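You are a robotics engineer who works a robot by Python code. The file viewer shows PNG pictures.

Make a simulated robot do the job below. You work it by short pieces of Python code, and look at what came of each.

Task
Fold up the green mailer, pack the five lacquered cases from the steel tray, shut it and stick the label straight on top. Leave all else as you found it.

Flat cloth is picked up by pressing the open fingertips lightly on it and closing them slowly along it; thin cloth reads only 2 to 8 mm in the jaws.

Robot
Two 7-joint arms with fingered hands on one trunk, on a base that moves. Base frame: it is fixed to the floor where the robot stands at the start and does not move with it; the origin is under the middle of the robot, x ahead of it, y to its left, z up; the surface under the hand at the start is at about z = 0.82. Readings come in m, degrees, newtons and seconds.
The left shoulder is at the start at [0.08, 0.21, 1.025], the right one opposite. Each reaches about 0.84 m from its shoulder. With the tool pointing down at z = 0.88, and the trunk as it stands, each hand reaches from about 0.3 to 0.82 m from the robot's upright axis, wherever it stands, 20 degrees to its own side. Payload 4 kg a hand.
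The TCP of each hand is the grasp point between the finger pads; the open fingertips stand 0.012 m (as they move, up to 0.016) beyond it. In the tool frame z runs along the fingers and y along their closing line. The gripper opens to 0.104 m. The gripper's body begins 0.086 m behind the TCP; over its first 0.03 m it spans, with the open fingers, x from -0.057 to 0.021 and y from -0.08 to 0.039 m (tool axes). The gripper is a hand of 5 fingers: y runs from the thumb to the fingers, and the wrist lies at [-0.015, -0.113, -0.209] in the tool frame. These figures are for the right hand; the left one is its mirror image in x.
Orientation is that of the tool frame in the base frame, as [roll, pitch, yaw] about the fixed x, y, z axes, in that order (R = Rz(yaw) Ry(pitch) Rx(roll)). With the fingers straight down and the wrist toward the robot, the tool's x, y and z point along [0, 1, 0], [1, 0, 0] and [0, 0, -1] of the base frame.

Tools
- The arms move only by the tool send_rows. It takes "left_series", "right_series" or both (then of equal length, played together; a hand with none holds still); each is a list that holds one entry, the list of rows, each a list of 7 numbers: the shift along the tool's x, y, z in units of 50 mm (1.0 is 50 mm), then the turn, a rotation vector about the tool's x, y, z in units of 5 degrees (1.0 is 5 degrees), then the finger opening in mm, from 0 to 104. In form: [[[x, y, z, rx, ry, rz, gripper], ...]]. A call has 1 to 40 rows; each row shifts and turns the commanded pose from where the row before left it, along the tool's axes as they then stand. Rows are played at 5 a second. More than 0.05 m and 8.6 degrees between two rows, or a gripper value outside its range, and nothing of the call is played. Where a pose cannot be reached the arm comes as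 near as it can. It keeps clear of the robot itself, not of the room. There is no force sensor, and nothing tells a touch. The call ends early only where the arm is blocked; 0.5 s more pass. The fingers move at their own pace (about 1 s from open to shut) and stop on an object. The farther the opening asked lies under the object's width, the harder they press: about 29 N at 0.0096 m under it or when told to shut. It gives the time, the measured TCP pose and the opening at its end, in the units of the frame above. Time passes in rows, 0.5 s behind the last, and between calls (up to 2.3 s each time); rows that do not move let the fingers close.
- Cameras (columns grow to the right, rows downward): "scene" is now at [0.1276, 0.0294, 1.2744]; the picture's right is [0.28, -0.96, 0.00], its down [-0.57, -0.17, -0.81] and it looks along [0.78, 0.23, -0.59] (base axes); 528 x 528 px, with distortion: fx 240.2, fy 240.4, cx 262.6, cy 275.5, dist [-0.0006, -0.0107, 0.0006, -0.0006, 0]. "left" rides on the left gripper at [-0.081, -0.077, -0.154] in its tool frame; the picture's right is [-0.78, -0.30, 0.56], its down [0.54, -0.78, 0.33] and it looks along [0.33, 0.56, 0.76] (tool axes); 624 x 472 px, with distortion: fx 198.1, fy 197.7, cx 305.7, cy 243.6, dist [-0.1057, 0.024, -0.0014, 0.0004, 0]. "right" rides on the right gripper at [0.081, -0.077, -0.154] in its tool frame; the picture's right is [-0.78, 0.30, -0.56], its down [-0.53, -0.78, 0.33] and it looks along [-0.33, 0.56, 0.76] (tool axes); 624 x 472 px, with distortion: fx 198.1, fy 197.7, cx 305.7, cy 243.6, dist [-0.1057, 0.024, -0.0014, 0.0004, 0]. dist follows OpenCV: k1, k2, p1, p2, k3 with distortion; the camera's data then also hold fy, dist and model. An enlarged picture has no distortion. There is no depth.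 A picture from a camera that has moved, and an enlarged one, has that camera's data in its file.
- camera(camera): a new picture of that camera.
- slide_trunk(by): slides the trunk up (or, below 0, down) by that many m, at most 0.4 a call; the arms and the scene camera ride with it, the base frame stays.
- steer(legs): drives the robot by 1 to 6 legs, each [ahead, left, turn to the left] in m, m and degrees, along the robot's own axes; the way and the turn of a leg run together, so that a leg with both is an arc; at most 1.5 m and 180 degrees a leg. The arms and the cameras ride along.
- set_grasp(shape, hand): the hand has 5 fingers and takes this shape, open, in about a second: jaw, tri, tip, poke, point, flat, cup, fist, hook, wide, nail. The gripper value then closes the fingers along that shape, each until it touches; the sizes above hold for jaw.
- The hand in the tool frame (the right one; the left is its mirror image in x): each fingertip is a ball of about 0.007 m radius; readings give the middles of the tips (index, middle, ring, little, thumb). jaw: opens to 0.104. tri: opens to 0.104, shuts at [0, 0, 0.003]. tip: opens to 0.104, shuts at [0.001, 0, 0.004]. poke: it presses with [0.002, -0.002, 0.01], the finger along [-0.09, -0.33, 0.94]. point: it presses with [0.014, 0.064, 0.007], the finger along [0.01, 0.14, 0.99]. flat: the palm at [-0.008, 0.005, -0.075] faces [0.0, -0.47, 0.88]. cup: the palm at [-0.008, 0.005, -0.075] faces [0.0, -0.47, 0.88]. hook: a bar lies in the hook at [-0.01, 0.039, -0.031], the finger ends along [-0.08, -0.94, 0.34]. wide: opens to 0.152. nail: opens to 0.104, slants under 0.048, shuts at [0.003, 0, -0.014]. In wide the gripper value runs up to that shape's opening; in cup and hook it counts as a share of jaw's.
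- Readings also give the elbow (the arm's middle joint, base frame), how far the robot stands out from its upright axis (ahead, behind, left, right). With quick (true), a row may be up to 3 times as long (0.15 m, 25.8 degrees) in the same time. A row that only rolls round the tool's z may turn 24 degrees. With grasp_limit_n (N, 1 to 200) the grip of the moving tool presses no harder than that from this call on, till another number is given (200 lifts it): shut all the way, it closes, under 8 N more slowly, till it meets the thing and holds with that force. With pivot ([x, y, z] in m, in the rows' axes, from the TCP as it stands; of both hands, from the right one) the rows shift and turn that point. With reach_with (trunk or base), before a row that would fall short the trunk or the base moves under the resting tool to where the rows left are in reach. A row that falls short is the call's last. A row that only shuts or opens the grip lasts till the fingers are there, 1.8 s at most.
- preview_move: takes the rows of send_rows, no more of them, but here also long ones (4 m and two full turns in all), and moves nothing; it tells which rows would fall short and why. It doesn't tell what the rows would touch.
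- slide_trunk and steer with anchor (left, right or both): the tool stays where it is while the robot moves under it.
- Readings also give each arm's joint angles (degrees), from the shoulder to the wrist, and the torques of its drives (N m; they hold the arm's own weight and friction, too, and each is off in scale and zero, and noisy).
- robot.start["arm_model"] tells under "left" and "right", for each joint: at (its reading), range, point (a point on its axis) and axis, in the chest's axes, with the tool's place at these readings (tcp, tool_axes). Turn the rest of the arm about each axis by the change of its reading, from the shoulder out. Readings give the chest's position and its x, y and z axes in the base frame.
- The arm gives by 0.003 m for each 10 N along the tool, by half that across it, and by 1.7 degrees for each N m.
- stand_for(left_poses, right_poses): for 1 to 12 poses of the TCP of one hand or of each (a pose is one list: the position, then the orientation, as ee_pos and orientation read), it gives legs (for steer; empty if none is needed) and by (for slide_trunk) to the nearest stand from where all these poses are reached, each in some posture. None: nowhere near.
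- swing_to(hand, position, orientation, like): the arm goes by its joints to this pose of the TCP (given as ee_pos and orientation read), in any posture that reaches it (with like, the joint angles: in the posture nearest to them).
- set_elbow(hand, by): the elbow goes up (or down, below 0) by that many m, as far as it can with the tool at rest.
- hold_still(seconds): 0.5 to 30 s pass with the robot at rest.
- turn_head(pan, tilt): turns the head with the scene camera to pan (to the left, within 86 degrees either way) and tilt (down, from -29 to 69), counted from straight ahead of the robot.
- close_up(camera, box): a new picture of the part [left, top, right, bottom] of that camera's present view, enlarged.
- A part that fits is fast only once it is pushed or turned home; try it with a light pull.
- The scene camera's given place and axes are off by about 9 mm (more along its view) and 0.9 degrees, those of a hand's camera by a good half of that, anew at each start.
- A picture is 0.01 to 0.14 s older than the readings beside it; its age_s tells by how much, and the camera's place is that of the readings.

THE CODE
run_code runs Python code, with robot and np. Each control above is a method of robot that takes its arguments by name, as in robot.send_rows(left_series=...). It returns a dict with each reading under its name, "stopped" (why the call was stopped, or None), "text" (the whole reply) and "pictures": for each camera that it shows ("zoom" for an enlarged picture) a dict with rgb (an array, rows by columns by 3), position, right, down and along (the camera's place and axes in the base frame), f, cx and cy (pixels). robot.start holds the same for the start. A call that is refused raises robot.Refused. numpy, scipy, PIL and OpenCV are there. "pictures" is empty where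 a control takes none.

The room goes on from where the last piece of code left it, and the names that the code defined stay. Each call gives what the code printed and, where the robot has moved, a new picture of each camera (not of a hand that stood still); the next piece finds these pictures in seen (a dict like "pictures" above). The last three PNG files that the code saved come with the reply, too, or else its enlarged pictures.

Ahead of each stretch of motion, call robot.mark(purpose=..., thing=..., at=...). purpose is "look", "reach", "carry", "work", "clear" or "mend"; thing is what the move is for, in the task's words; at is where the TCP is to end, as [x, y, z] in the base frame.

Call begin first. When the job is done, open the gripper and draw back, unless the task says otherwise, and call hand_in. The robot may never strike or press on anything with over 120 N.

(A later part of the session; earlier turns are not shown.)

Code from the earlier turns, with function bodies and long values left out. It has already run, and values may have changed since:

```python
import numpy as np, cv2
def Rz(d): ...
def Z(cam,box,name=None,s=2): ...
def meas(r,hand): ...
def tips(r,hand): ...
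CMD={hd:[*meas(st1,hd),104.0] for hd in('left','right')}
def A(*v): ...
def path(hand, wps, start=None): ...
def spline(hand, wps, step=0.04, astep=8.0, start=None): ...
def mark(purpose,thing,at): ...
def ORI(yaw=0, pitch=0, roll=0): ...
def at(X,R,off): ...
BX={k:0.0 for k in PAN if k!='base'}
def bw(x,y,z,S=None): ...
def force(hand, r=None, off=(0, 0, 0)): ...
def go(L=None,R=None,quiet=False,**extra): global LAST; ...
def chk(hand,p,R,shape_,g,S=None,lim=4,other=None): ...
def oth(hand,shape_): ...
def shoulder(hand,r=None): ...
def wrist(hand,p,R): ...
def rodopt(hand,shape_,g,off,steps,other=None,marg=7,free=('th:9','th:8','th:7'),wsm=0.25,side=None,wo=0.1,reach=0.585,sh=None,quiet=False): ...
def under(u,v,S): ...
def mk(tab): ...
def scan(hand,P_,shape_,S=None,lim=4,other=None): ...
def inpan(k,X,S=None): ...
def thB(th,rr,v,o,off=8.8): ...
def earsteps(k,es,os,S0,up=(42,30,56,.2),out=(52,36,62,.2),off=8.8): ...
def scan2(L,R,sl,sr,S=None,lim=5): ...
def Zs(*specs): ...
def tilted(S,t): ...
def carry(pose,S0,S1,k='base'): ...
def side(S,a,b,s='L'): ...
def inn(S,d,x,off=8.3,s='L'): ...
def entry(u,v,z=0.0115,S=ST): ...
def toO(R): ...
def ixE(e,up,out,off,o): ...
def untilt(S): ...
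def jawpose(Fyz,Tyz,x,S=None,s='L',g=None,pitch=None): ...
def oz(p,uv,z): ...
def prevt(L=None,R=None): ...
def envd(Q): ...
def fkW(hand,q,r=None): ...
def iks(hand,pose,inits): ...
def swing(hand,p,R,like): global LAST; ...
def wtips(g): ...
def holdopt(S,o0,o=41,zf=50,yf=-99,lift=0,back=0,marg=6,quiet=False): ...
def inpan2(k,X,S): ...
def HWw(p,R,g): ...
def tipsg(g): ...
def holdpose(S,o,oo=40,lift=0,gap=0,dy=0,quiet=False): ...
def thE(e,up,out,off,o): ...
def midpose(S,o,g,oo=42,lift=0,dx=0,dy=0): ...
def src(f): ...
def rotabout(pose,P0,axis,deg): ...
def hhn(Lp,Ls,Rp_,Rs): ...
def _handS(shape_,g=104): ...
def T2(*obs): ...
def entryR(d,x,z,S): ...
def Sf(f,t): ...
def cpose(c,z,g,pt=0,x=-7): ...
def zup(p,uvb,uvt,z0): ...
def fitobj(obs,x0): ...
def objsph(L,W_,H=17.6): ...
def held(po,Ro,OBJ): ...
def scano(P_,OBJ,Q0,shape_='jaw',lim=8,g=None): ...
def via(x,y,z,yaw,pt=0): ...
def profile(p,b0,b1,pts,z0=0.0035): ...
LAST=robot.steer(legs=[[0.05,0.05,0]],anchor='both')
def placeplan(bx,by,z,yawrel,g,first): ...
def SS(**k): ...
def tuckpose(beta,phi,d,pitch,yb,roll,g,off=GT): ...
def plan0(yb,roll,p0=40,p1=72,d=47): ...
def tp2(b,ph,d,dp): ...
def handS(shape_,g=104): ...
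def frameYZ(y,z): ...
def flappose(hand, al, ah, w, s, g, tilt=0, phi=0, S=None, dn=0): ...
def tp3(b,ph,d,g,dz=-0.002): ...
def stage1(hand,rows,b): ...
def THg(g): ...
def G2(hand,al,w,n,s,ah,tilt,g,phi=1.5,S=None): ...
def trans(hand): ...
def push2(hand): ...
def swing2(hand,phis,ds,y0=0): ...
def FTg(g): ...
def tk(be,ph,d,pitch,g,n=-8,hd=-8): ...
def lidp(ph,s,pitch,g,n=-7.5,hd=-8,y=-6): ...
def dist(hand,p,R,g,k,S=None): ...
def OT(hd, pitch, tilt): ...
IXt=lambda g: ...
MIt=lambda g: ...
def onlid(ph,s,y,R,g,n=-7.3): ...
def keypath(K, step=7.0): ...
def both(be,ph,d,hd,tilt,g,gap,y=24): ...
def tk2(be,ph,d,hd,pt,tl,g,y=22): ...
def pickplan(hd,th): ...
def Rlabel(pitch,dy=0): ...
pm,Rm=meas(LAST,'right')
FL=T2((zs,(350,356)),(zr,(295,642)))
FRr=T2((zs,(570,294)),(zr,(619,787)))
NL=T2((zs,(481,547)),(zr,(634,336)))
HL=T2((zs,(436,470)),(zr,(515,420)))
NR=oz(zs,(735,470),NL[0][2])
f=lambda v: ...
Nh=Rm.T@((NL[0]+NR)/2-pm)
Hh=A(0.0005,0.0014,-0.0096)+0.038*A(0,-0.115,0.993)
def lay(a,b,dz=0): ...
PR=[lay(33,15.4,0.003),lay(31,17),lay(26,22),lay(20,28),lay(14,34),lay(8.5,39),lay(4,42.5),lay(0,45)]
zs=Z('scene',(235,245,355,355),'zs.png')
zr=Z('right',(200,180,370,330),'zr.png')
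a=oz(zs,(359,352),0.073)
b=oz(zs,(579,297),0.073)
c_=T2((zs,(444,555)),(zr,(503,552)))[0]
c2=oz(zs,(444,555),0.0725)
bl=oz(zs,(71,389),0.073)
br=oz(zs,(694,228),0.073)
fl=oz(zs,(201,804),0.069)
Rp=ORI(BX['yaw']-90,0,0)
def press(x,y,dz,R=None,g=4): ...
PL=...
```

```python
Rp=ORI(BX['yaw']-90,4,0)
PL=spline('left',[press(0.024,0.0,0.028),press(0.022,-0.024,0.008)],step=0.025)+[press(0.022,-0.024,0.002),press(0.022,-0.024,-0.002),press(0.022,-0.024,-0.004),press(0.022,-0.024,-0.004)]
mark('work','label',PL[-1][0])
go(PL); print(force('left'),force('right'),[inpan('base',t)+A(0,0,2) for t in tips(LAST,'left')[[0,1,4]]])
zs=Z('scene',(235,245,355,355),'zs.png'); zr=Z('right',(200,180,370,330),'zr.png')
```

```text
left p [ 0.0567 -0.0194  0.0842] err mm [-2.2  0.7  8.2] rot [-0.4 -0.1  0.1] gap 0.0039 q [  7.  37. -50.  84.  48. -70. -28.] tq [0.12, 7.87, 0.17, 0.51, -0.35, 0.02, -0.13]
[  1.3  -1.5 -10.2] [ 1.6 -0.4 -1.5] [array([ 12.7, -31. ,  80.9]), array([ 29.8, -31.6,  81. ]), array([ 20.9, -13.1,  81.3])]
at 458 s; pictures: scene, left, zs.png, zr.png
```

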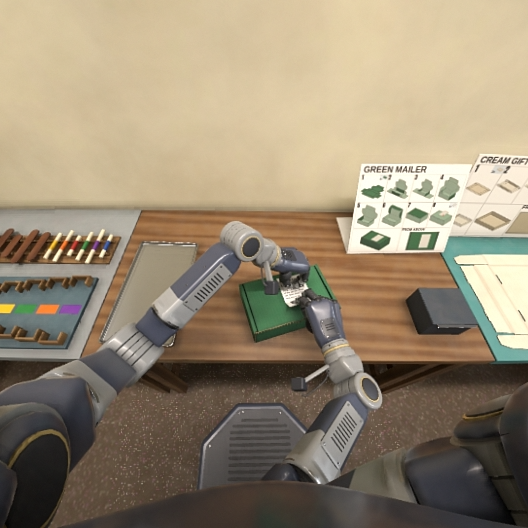

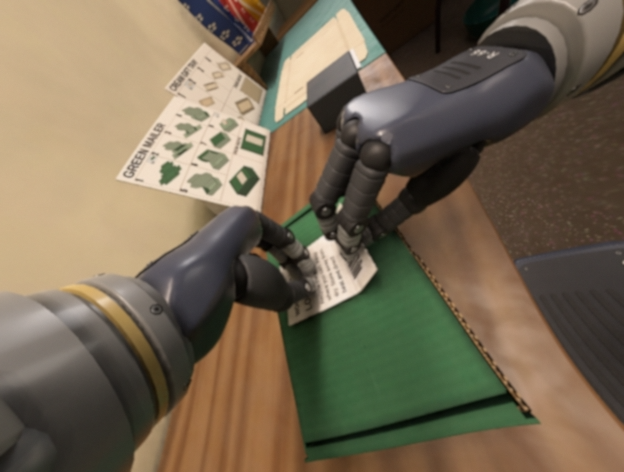

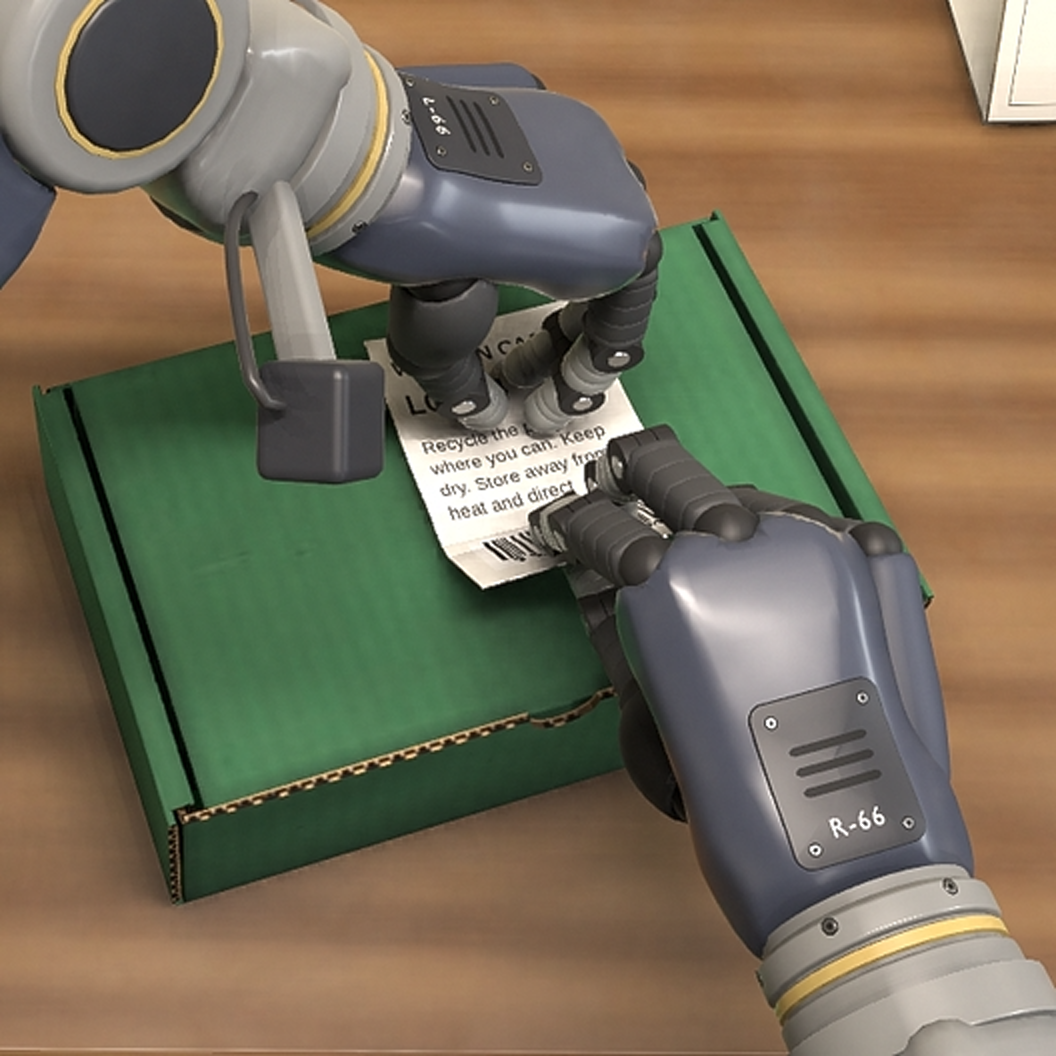

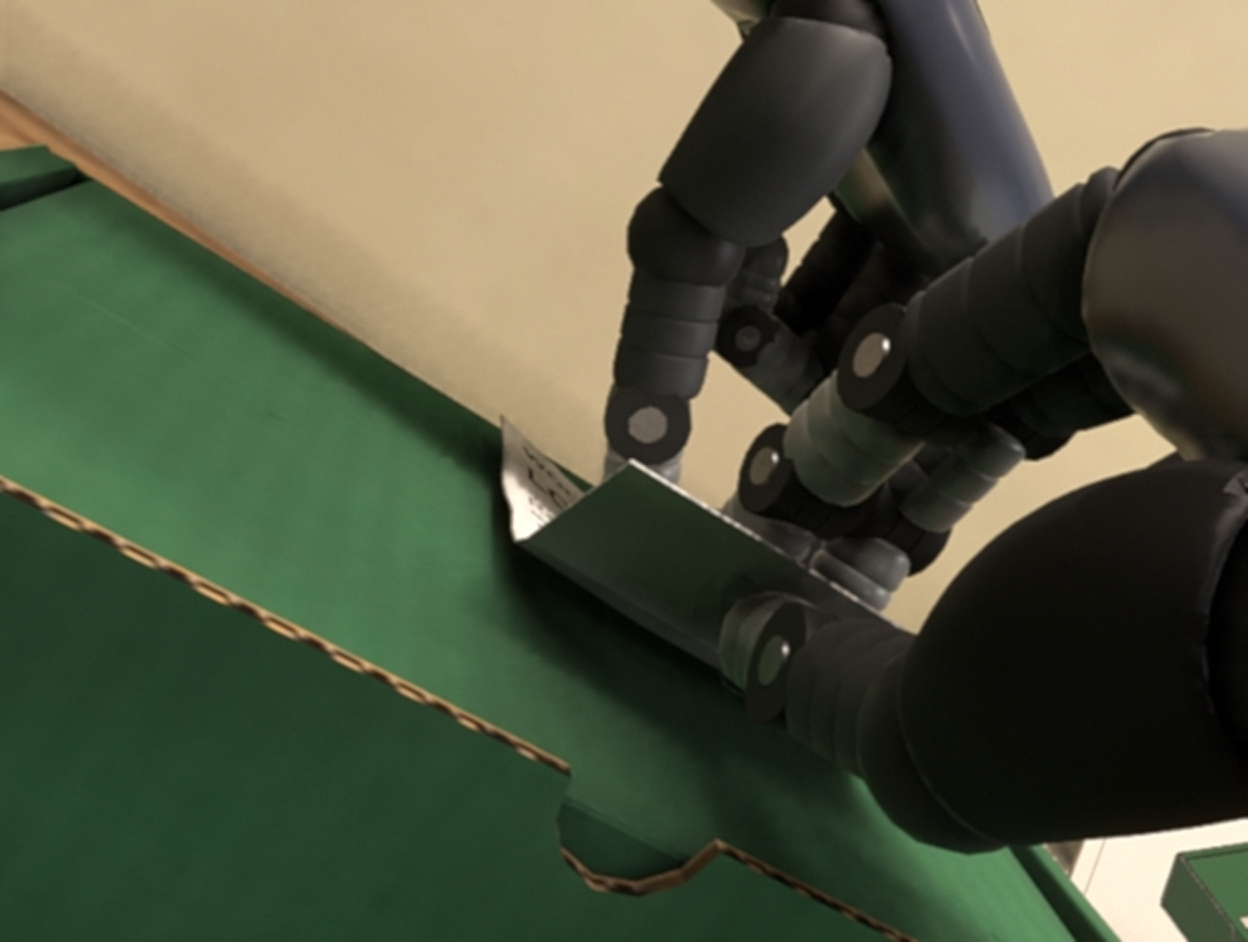

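```python
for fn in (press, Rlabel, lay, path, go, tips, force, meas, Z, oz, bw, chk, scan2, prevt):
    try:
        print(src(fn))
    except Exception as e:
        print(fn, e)
print(BX)
print(CMD)
Z('scene',(235,245,355,355),'zs.png')
```

```text
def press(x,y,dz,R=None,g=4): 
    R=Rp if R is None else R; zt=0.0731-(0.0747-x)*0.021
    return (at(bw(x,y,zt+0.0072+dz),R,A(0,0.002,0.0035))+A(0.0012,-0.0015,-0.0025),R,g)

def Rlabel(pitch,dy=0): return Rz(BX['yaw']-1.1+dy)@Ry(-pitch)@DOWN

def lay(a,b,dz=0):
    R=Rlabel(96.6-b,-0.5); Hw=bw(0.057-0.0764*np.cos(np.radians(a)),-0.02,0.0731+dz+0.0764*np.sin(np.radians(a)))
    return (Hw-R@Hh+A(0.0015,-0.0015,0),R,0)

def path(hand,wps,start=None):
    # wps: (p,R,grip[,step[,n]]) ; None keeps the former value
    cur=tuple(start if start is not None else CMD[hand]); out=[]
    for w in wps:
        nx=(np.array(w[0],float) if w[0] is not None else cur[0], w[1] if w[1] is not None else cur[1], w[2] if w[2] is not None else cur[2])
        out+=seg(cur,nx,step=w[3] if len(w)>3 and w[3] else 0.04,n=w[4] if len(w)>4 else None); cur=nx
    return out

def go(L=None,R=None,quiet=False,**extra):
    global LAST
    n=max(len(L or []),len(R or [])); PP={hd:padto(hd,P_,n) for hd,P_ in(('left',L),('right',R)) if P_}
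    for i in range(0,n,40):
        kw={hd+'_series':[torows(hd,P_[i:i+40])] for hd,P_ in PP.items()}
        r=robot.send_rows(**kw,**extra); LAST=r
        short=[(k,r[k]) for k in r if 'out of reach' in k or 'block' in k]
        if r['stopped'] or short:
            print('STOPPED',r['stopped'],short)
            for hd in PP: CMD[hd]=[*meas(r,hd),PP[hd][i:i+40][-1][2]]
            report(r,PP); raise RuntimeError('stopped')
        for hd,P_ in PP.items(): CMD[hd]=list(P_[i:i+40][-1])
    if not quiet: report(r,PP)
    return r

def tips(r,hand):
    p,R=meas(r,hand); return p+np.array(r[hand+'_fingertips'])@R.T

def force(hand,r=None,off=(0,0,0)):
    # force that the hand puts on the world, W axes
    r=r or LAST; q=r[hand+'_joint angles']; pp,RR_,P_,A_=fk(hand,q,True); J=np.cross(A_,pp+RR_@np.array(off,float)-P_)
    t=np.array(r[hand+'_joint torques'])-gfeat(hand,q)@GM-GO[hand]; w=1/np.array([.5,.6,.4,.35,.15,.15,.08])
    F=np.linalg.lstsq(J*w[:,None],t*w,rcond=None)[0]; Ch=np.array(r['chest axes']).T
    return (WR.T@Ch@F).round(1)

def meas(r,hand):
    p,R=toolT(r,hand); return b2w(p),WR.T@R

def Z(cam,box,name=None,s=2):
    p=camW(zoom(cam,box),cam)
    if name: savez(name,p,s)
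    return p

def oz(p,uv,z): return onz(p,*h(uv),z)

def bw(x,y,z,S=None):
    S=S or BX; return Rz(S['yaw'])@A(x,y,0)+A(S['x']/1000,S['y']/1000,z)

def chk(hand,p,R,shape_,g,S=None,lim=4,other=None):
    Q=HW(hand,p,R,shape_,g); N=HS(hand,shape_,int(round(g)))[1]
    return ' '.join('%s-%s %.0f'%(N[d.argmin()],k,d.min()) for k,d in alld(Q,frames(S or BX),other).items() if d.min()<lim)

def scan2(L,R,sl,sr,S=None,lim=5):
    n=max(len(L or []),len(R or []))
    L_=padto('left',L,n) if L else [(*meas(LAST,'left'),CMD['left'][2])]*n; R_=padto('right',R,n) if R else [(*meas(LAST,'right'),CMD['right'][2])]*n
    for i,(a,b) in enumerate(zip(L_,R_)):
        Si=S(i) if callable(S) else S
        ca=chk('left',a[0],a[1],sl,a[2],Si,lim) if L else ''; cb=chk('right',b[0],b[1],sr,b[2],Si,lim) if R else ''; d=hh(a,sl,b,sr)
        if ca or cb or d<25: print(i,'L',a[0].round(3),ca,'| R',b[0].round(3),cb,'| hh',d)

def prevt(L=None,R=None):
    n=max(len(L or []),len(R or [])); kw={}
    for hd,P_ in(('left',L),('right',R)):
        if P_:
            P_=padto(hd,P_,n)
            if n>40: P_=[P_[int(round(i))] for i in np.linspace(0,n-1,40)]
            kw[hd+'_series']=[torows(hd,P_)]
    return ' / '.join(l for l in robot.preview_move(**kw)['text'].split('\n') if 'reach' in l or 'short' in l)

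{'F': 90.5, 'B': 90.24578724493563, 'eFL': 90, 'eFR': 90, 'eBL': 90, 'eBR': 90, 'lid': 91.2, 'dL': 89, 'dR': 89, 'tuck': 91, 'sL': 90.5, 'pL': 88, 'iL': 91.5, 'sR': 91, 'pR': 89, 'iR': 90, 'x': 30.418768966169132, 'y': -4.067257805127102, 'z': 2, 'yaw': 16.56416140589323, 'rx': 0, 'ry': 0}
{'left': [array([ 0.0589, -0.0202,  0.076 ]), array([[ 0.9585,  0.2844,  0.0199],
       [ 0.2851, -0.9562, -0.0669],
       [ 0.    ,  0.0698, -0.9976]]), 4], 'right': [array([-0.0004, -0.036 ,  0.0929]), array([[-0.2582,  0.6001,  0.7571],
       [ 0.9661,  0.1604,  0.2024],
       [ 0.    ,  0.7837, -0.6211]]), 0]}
at 458 s; pictures: zs.png
```

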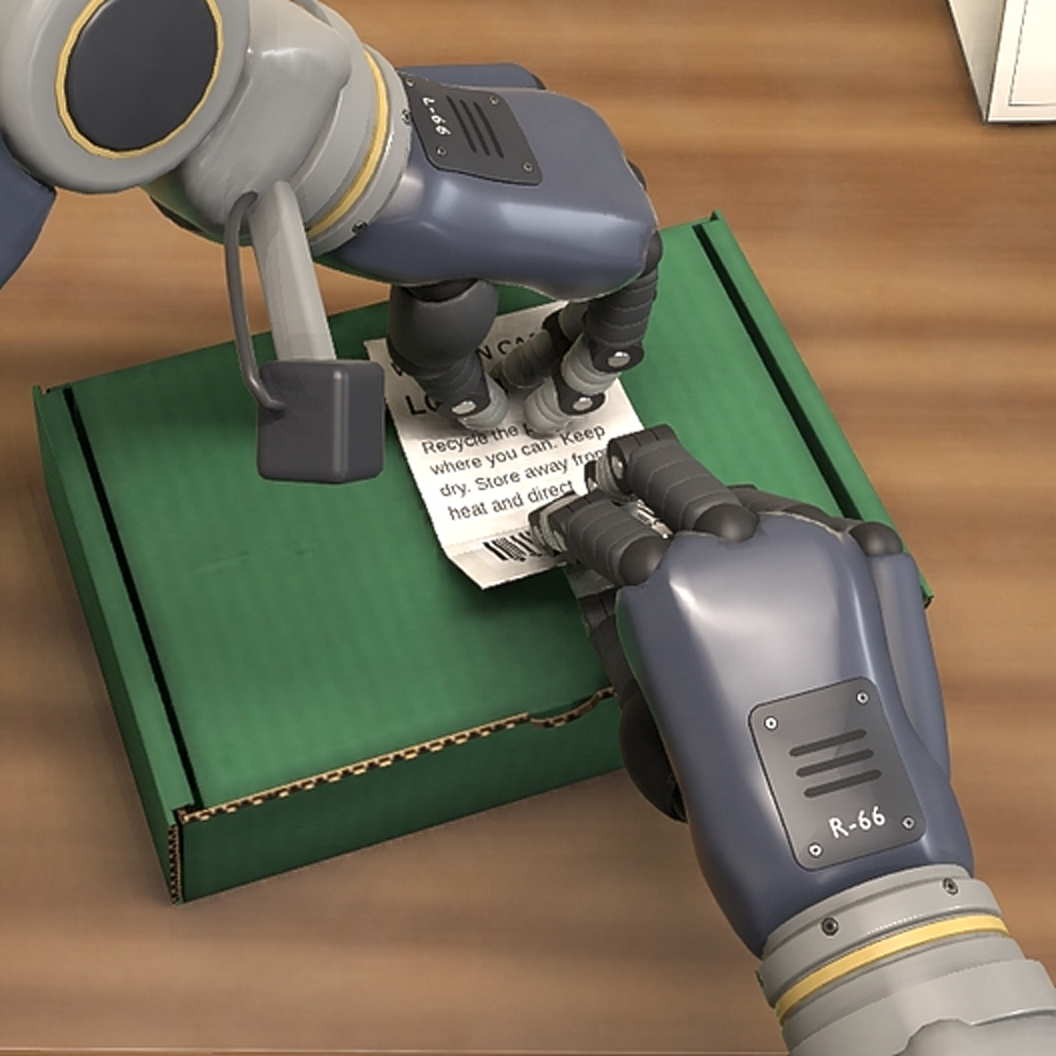

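```python
pl=Z('left',(170,130,470,400),'zl.png'); pr=Z('right',(150,130,450,400),'zr.png')
print(tips(LAST,'left').round(4)); print(tips(LAST,'right').round(4))
print(force('left'),force('right'))
def tb(p): return (Rz(-BX['yaw'])@(p-A(BX['x']/1000,BX['y']/1000,0)))*1000
print(np.array([tb(p) for p in tips(LAST,'left')]).round(1)); print(np.array([tb(p) for p in tips(LAST,'right')]).round(1))
print(LAST['text'])
```

```text
[[ 0.0515 -0.0302  0.0809]
 [ 0.068  -0.0258  0.081 ]
 [ 0.0778 -0.0014  0.1388]
 [ 0.0881  0.0031  0.1447]
 [ 0.0542 -0.0107  0.0813]]
[[ 0.0015 -0.024   0.0943]
 [ 0.0062 -0.042   0.0949]
 [-0.0483 -0.0722  0.1307]
 [-0.0492 -0.085   0.1325]
 [-0.0041 -0.0358  0.0874]]
[  1.3  -1.5 -10.2] [ 1.6 -0.4 -1.5]
[[ 12.7 -31.   80.9]
 [ 29.8 -31.6  81. ]
 [ 46.2 -11.  138.8]
 [ 57.3  -9.6 144.7]
 [ 20.9 -13.1  81.3]]
[[-33.4 -10.8  94.3]
 [-34.  -29.4  94.9]
 [-94.9 -42.8 130.7]
 [-99.4 -54.9 132.5]
 [-42.2 -20.6  87.4]]
time: 457.8
left_ee_pos: [0.8406, 0.2203, 0.9042]
left_orientation: [175.6, 0.0, -4.4]
left_finger_gap: 0.0039
left_shape: tri
left_fingertips: [[-0.0081, 0.0085, 0.004], [0.009, 0.0091, 0.0039], [0.0254, -0.007, -0.0553], [0.0365, -0.0079, -0.0613], [0.0001, -0.0093, 0.0022]]
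left_joint angles: [7.1, 37.3, -50.2, 83.5, 47.9, -70.2, -27.8]
left_joint torques: [0.12, 7.87, 0.17, 0.51, -0.35, 0.02, -0.13]
left_elbow: [0.7678, 0.6147, 0.9991]
right_ee_pos: [0.7804, 0.2277, 0.9129]
right_orientation: [128.4, 0.1, 83.9]
right_finger_gap: 0.0005
right_shape: tri
right_fingertips: [[0.0089, 0.0049, 0.0039], [-0.0097, 0.0053, 0.0035], [-0.0249, -0.0042, -0.0661], [-0.0371, -0.0054, -0.0705], [-0.0011, -0.0058, 0.0016]]
right_joint angles: [73.6, -52.3, -24.0, 110.6, 80.5, -66.0, -119.8]
right_joint torques: [1.07, -3.19, -0.6, 5.05, 0.94, -0.64, -0.04]
right_elbow: [0.4532, 0.4985, 1.076]
left joints allow a turn about the tool's z of: [130.0, -210.0]
trunk travel left (down, up): [-0.62, 0.22]
robot x, y, heading: [0.4448, 0.4733, -21.5]
stands out: [0.526, 0.27, 0.316, 0.296]
chest position: [0.4454, 0.4735, 1.2442]
chest axes: [[0.9313, -0.3643, -0.0007], [0.3643, 0.9313, -0.0006], [0.0009, 0.0003, 1.0]]
head pan, tilt: [0.0, 55.0]
at 458 s; pictures: zl.png, zr.png
```

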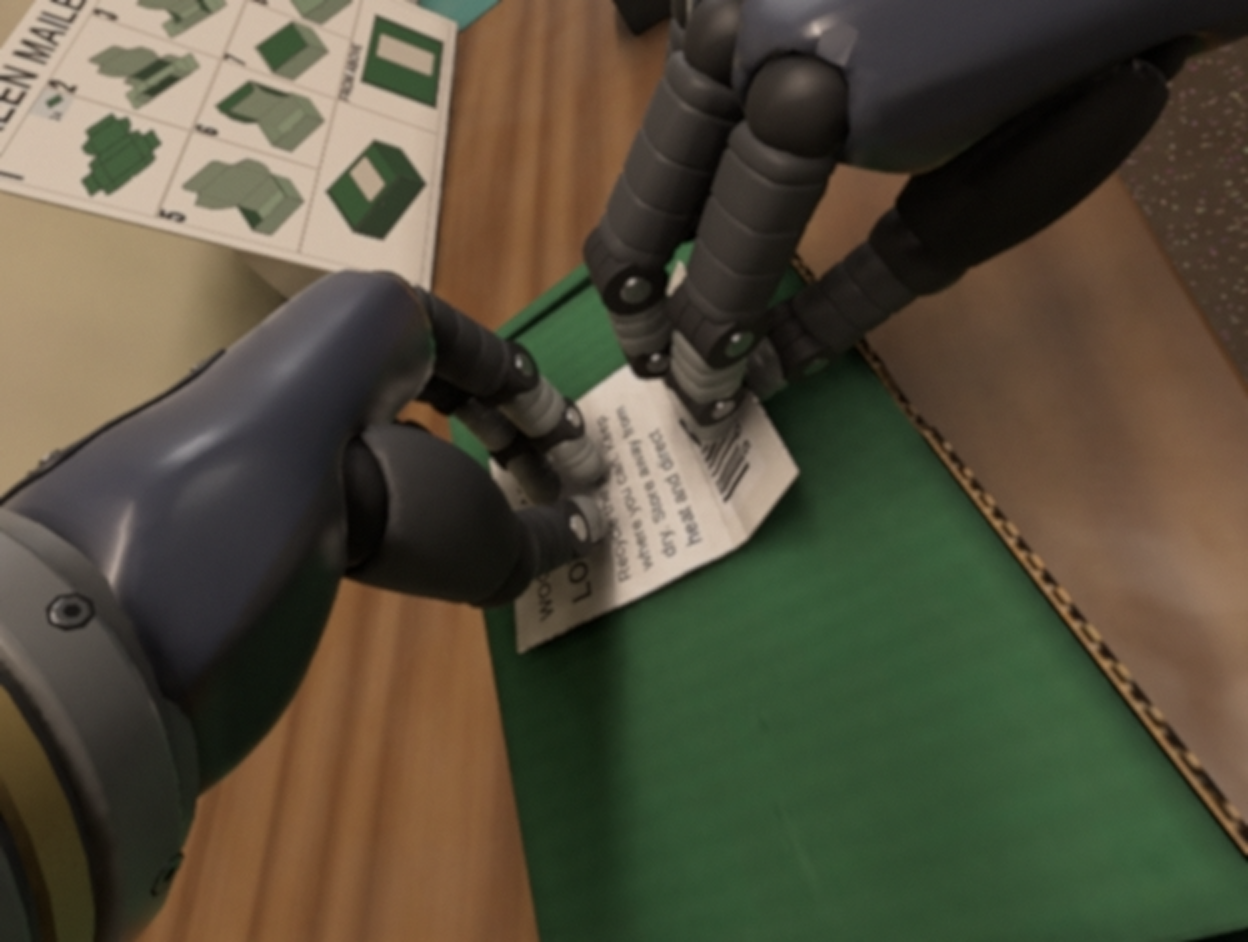

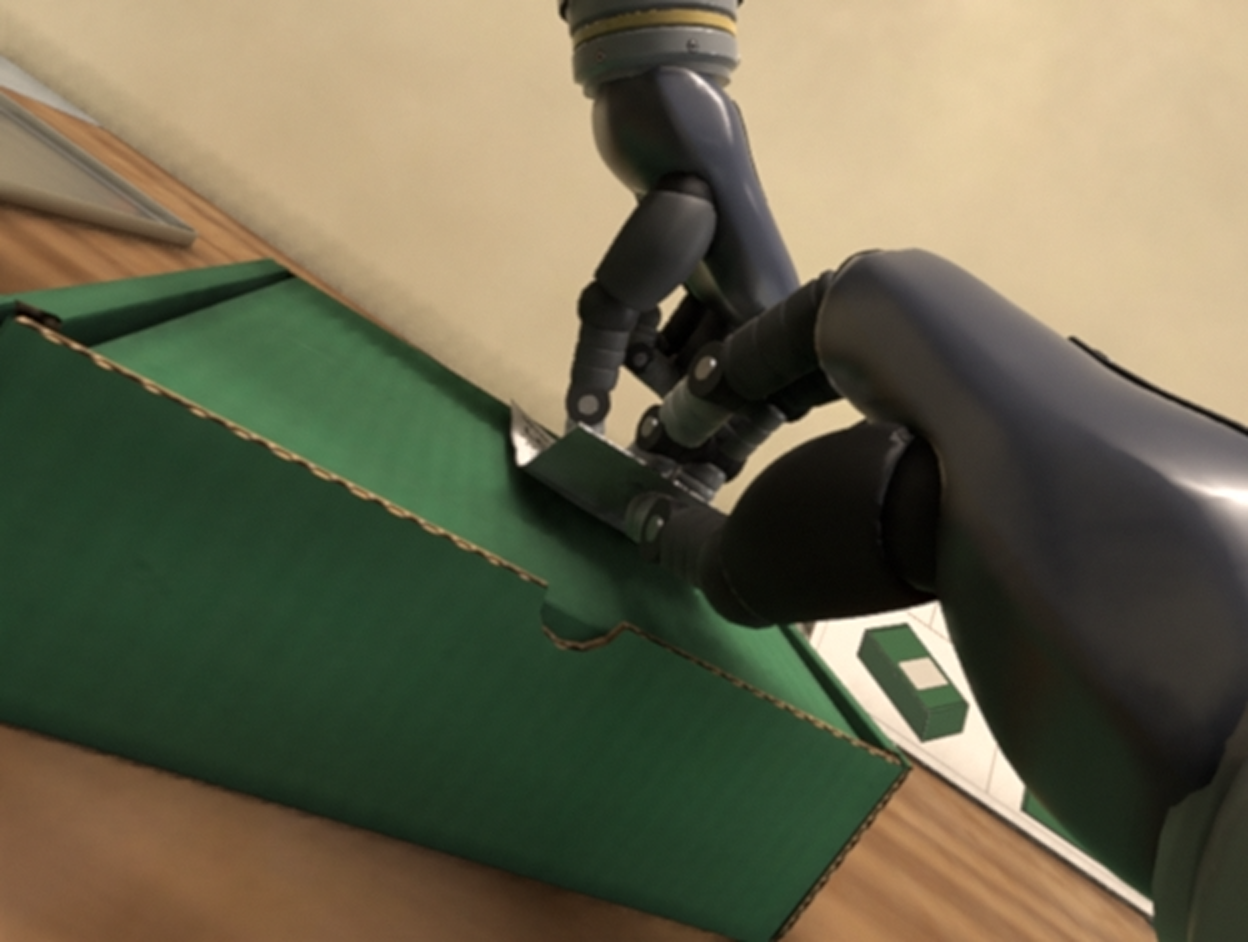

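```python
ps=Z('scene',(235,245,355,355))
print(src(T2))
for a,b in (((365,341),(519,652)),((445,551),(748,541)),((482,588),(799,472))):
    X=T2(ps,a,pl,b); print(X)
    X=X[0] if isinstance(X,tuple) else X
    print(tb(np.array(X)[:3]).round(1))
```

```text
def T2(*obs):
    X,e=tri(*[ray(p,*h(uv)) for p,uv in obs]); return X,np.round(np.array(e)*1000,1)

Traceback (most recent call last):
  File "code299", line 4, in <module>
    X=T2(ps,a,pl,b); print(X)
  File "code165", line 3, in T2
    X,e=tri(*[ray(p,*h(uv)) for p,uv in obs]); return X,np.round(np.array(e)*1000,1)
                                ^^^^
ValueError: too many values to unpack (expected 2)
at 458 s; pictures: 836_zoom.png
```

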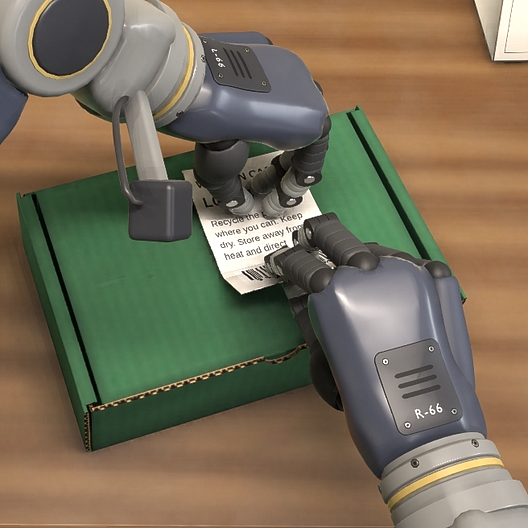

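```python
for a,b,c in (((365,341),(519,652),(511,400)),((445,551),(748,541),(519,466)),((482,588),(799,472),(579,424))):
    for obs in (((ps,a),(pl,b)),((ps,a),(pr,c)),((pl,b),(pr,c))):
        X,e=T2(*obs); print(tb(X).round(1),e)
    print()
print(tb(oz(ps,(620,378),0.075)).round(1),tb(oz(ps,(644,428),0.075)).round(1))
```

```text
[64.5 10.6 66.2] [0.2 0.2]
[57.6 14.5 77.7] [0.6 0.6]
[55.6 15.2 78.1] [0.3 0.3]

[-26.3  20.3  89. ] [0.9 0.9]
[-19.7  16.4  76.1] [0.6 0.6]
[-23.8  17.6  77.3] [0.6 0.6]

[-47.2  18.  104.1] [0.4 0.4]
[-45.4  17.  100.7] [0.3 0.3]
[-46.9  17.5 101.1] [0.3 0.3]

[ 22.1 -59.6  75. ] [  2.8 -59.4  75. ]
at 458 s; pictures: none, as the robot has not moved
```

```python
p0,R0,_=CMD['right']
p1=p0+A(0,0,0.001); p2=p1-R0[:,2]*0.022+A(-0.004,-0.001,-0.003); p3=p1-R0[:,2]*0.04+A(-0.006,-0.012,0.004)
PR=path('right',[(p1,R0,14,None,2),(p2,R0,18,0.012),(p3,R0,20,0.02)])
print(len(PR),prevt(None,PR)); scan2(None,PR,'tri','tri',lim=8)
print([tb(q[0]).round(1) for q in PR])
```

```text
6 every row is in reach
0 L [ 0.057 -0.019  0.084]  | R [-0.    -0.036  0.093] th:9-lid 5 | hh 28
1 L [ 0.057 -0.019  0.084]  | R [-0.    -0.036  0.094] th:9-lid 3 | hh 26
2 L [ 0.057 -0.019  0.084]  | R [-0.011 -0.039  0.099] th:9-lid 8 | hh 37
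[array([-38.6, -21.8,  93.4]), array([-38.6, -21.8,  93.9]), array([-49.3, -21.5,  99.2]), array([-60. , -21.1, 104.6]), array([-69.5, -25.9, 113.7]), array([-79.1, -30.7, 122.7])]
at 458 s; pictures: scene
```

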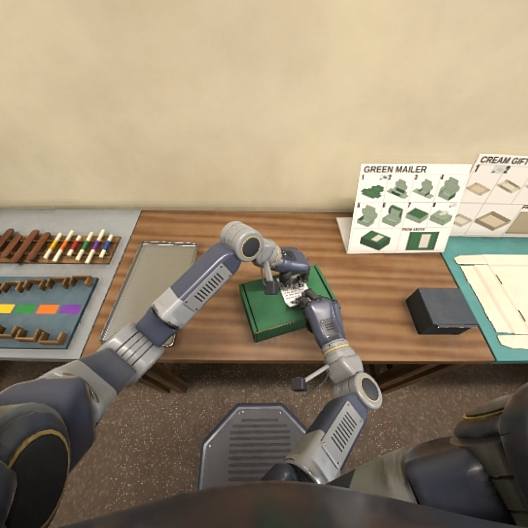

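```python
mark('clear','label',p3)
r=go(None,PR)
print(force('left'),force('right'))
ps=Z('scene',(235,245,355,355),'zs.png'); pl=Z('left',(170,130,470,400),'zl.png'); pr=Z('right',(150,130,450,400),'zr.png')
```

```text
right p [-0.0379 -0.0563  0.1232] err mm [-1.2 -0.2  0.5] rot [-0.1 -0.  -0. ] gap 0.0216 q [  72.  -55.  -16.  119.   82.  -73. -115.] tq [1.04, -3.39, 0.25, 5.35, 1.14, -0.55, -0.01]
[-0.   1.1 -9.2] [-0.3 -1.1 -0.9]
at 462 s; pictures: scene, right, zs.png, zl.png, zr.png
```

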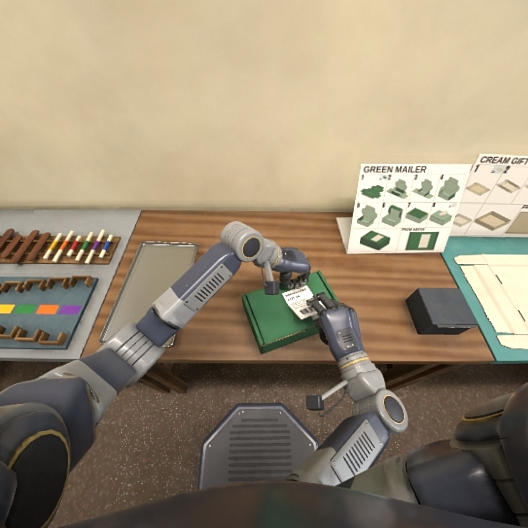

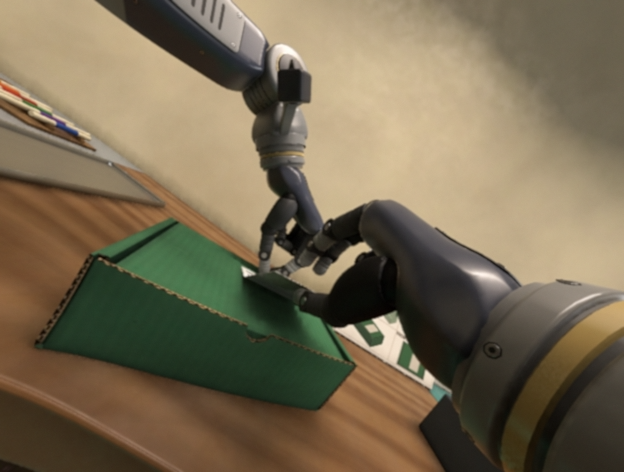

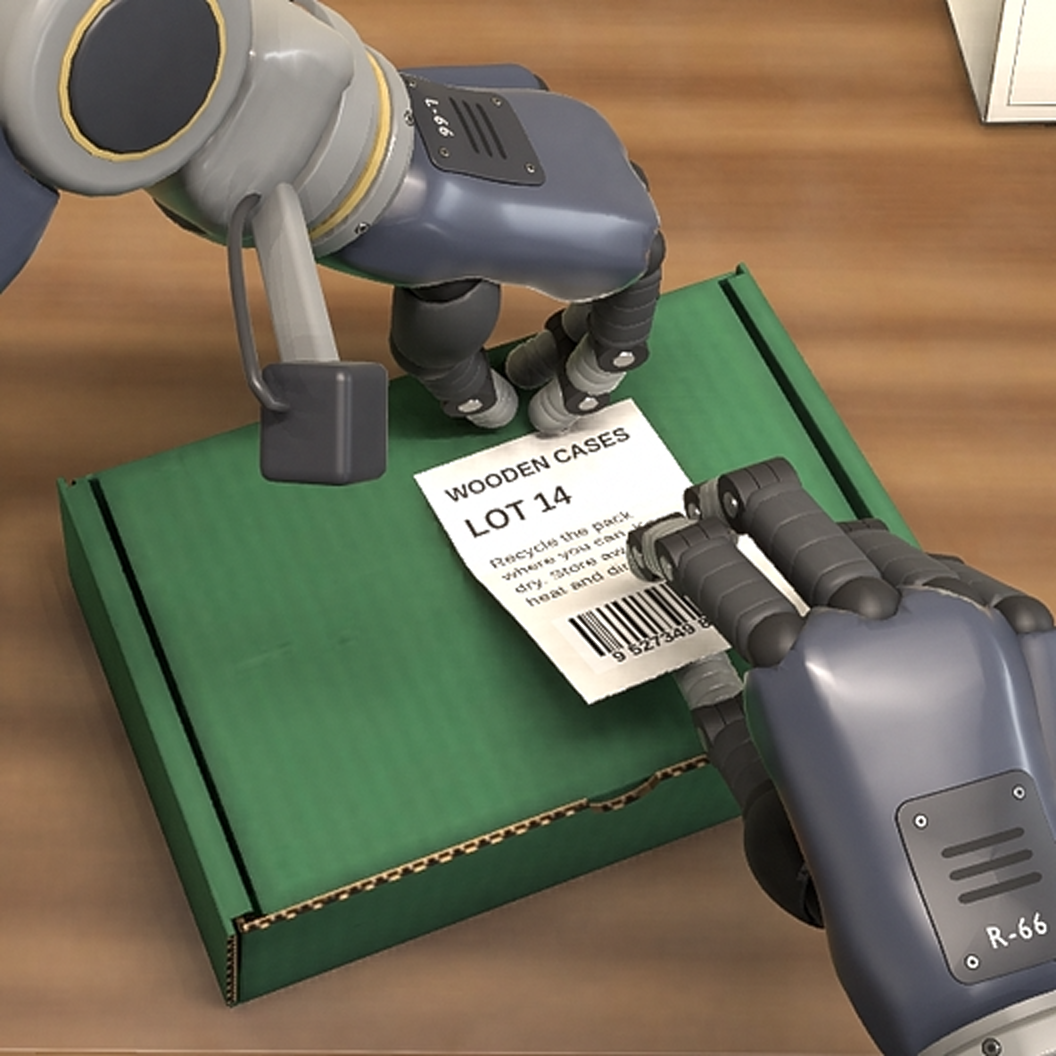

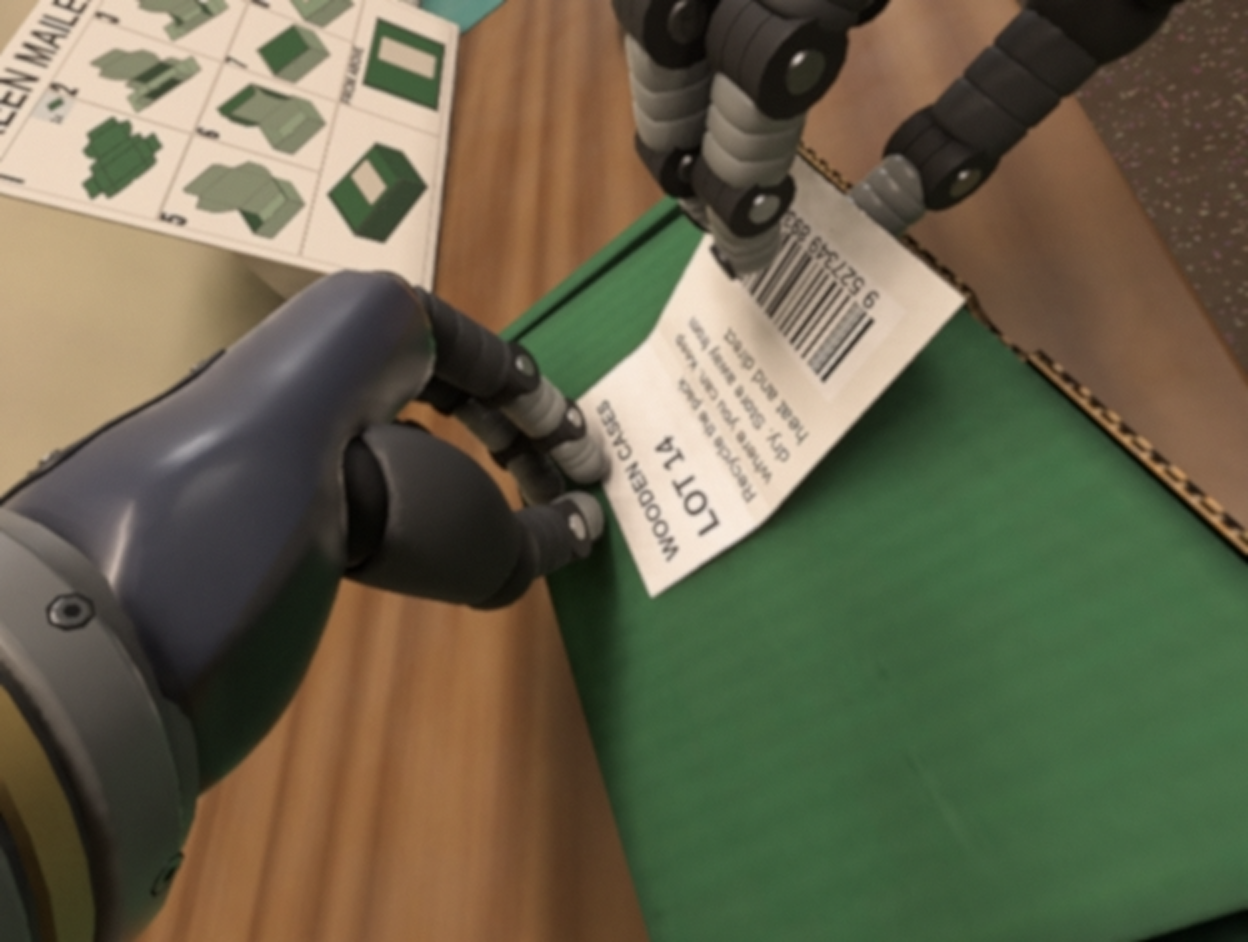

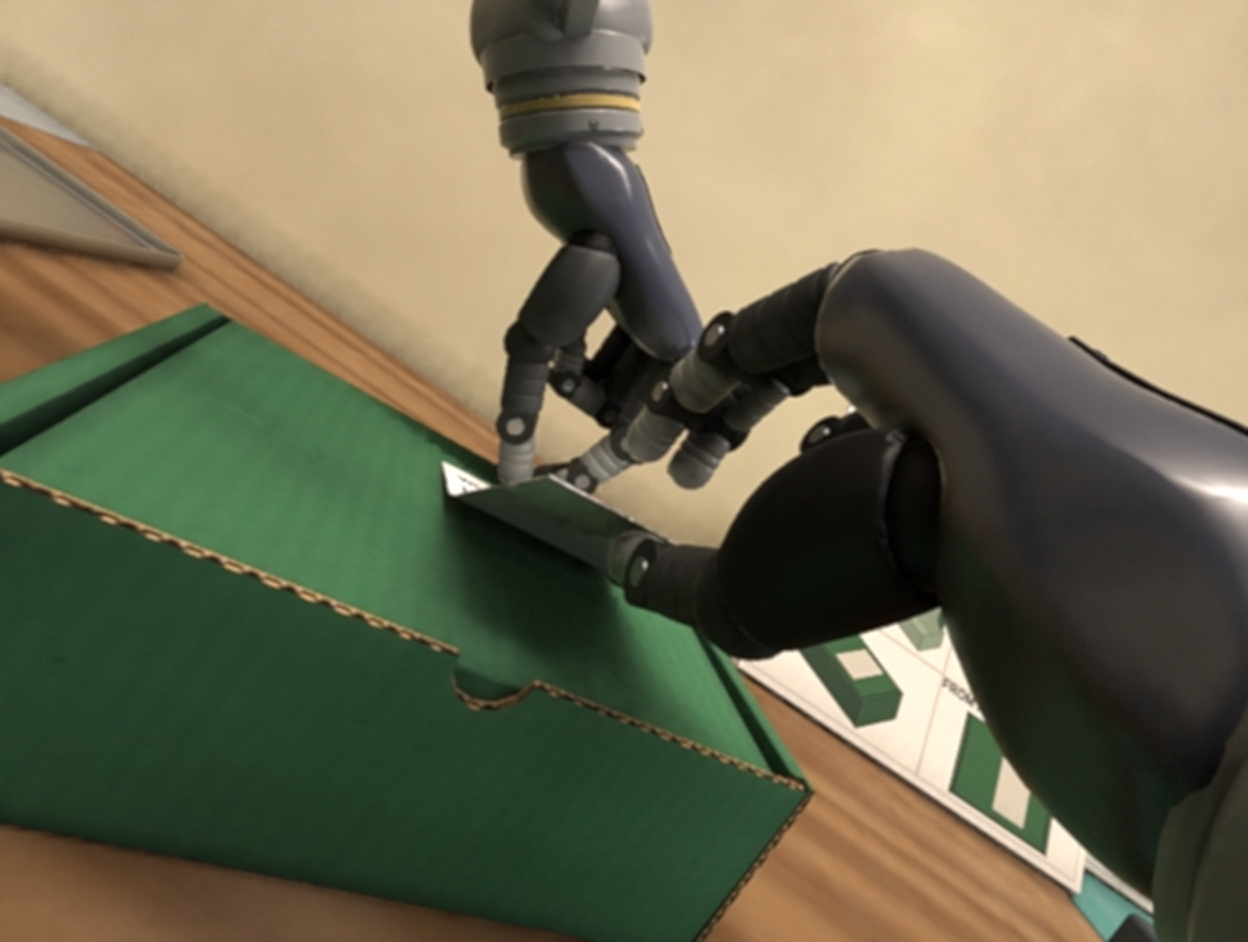

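```python
print(BX)
ps0={'BL':(36,388),'BR':(716,212),'FL':(172,812)}
for k,uv in {'BL':(60,480),'BR':(742,265),'FL':(232,918)}.items():
    print(k,oz(ps,ps0[k],0.076).round(4),oz(ps,uv,0.076).round(4),tb(oz(ps,ps0[k],0.076)).round(1))
for a,b,c in (((414,474),(653,597),(442,461)),((468,569),(762,526),(450,497)),((588,704),(967,296),(551,475))):
    for obs in (((ps,a),(pl,b)),((ps,a),(pr,c)),((pl,b),(pr,c))):
        X,e=T2(*obs); print(X.round(4),e)
    print()
print(oz(ps,(631,398),0.074))
print(tips(LAST,'right').round(4)); print(tips(LAST,'left').round(4))
zr2=Z('right',(260,215,350,305),'zr2.png'); zl2=Z('left',(340,130,440,230),'zl2.png')
```

```text
{'F': 90.5, 'B': 90.24578724493563, 'eFL': 90, 'eFR': 90, 'eBL': 90, 'eBR': 90, 'lid': 91.2, 'dL': 89, 'dR': 89, 'tuck': 91, 'sL': 90.5, 'pL': 88, 'iL': 91.5, 'sR': 91, 'pR': 89, 'iR': 90, 'x': 30.418768966169132, 'y': -4.067257805127102, 'z': 2, 'yaw': 16.56416140589323, 'rx': 0, 'ry': 0}
BL [0.0665 0.1295 0.076 ] [0.0331 0.121  0.076 ] [ 72.6 117.7  76. ]
BR [ 0.134  -0.0955  0.076 ] [ 0.1121 -0.101   0.076 ] [  73.2 -117.2   76. ]
FL [-0.0732  0.0867  0.076 ] [-0.1033  0.0705  0.076 ] [-73.5 116.6  76. ]
[0.031  0.013  0.0814] [0.1 0.1]
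[0.0355 0.0122 0.0736] [0.1 0.1]
[0.0348 0.0118 0.0739] [0.5 0.5]

[-0.0015 -0.0007  0.0809] [0.3 0.3]
[ 0.0014 -0.0016  0.0757] [0.1 0.1]
[-0.0003 -0.0017  0.0764] [0.1 0.1]

[-0.0597 -0.0252  0.1159] [0.4 0.4]
[-0.0608 -0.0243  0.1176] [0.2 0.2]
[-0.0594 -0.0243  0.1174] [0.3 0.3]

[ 0.0622 -0.0584  0.074 ]
[[-0.0272 -0.0437  0.134 ]
 [-0.0217 -0.0609  0.1341]
 [-0.0771 -0.0924  0.1522]
 [-0.079  -0.1041  0.1555]
 [-0.0472 -0.0597  0.1069]]
[[ 0.0521 -0.0318  0.0792]
 [ 0.0677 -0.0258  0.0798]
 [ 0.0771 -0.0016  0.1369]
 [ 0.0877  0.0032  0.1435]
 [ 0.0546 -0.0125  0.0798]]
at 462 s; pictures: zr2.png, zl2.png
```

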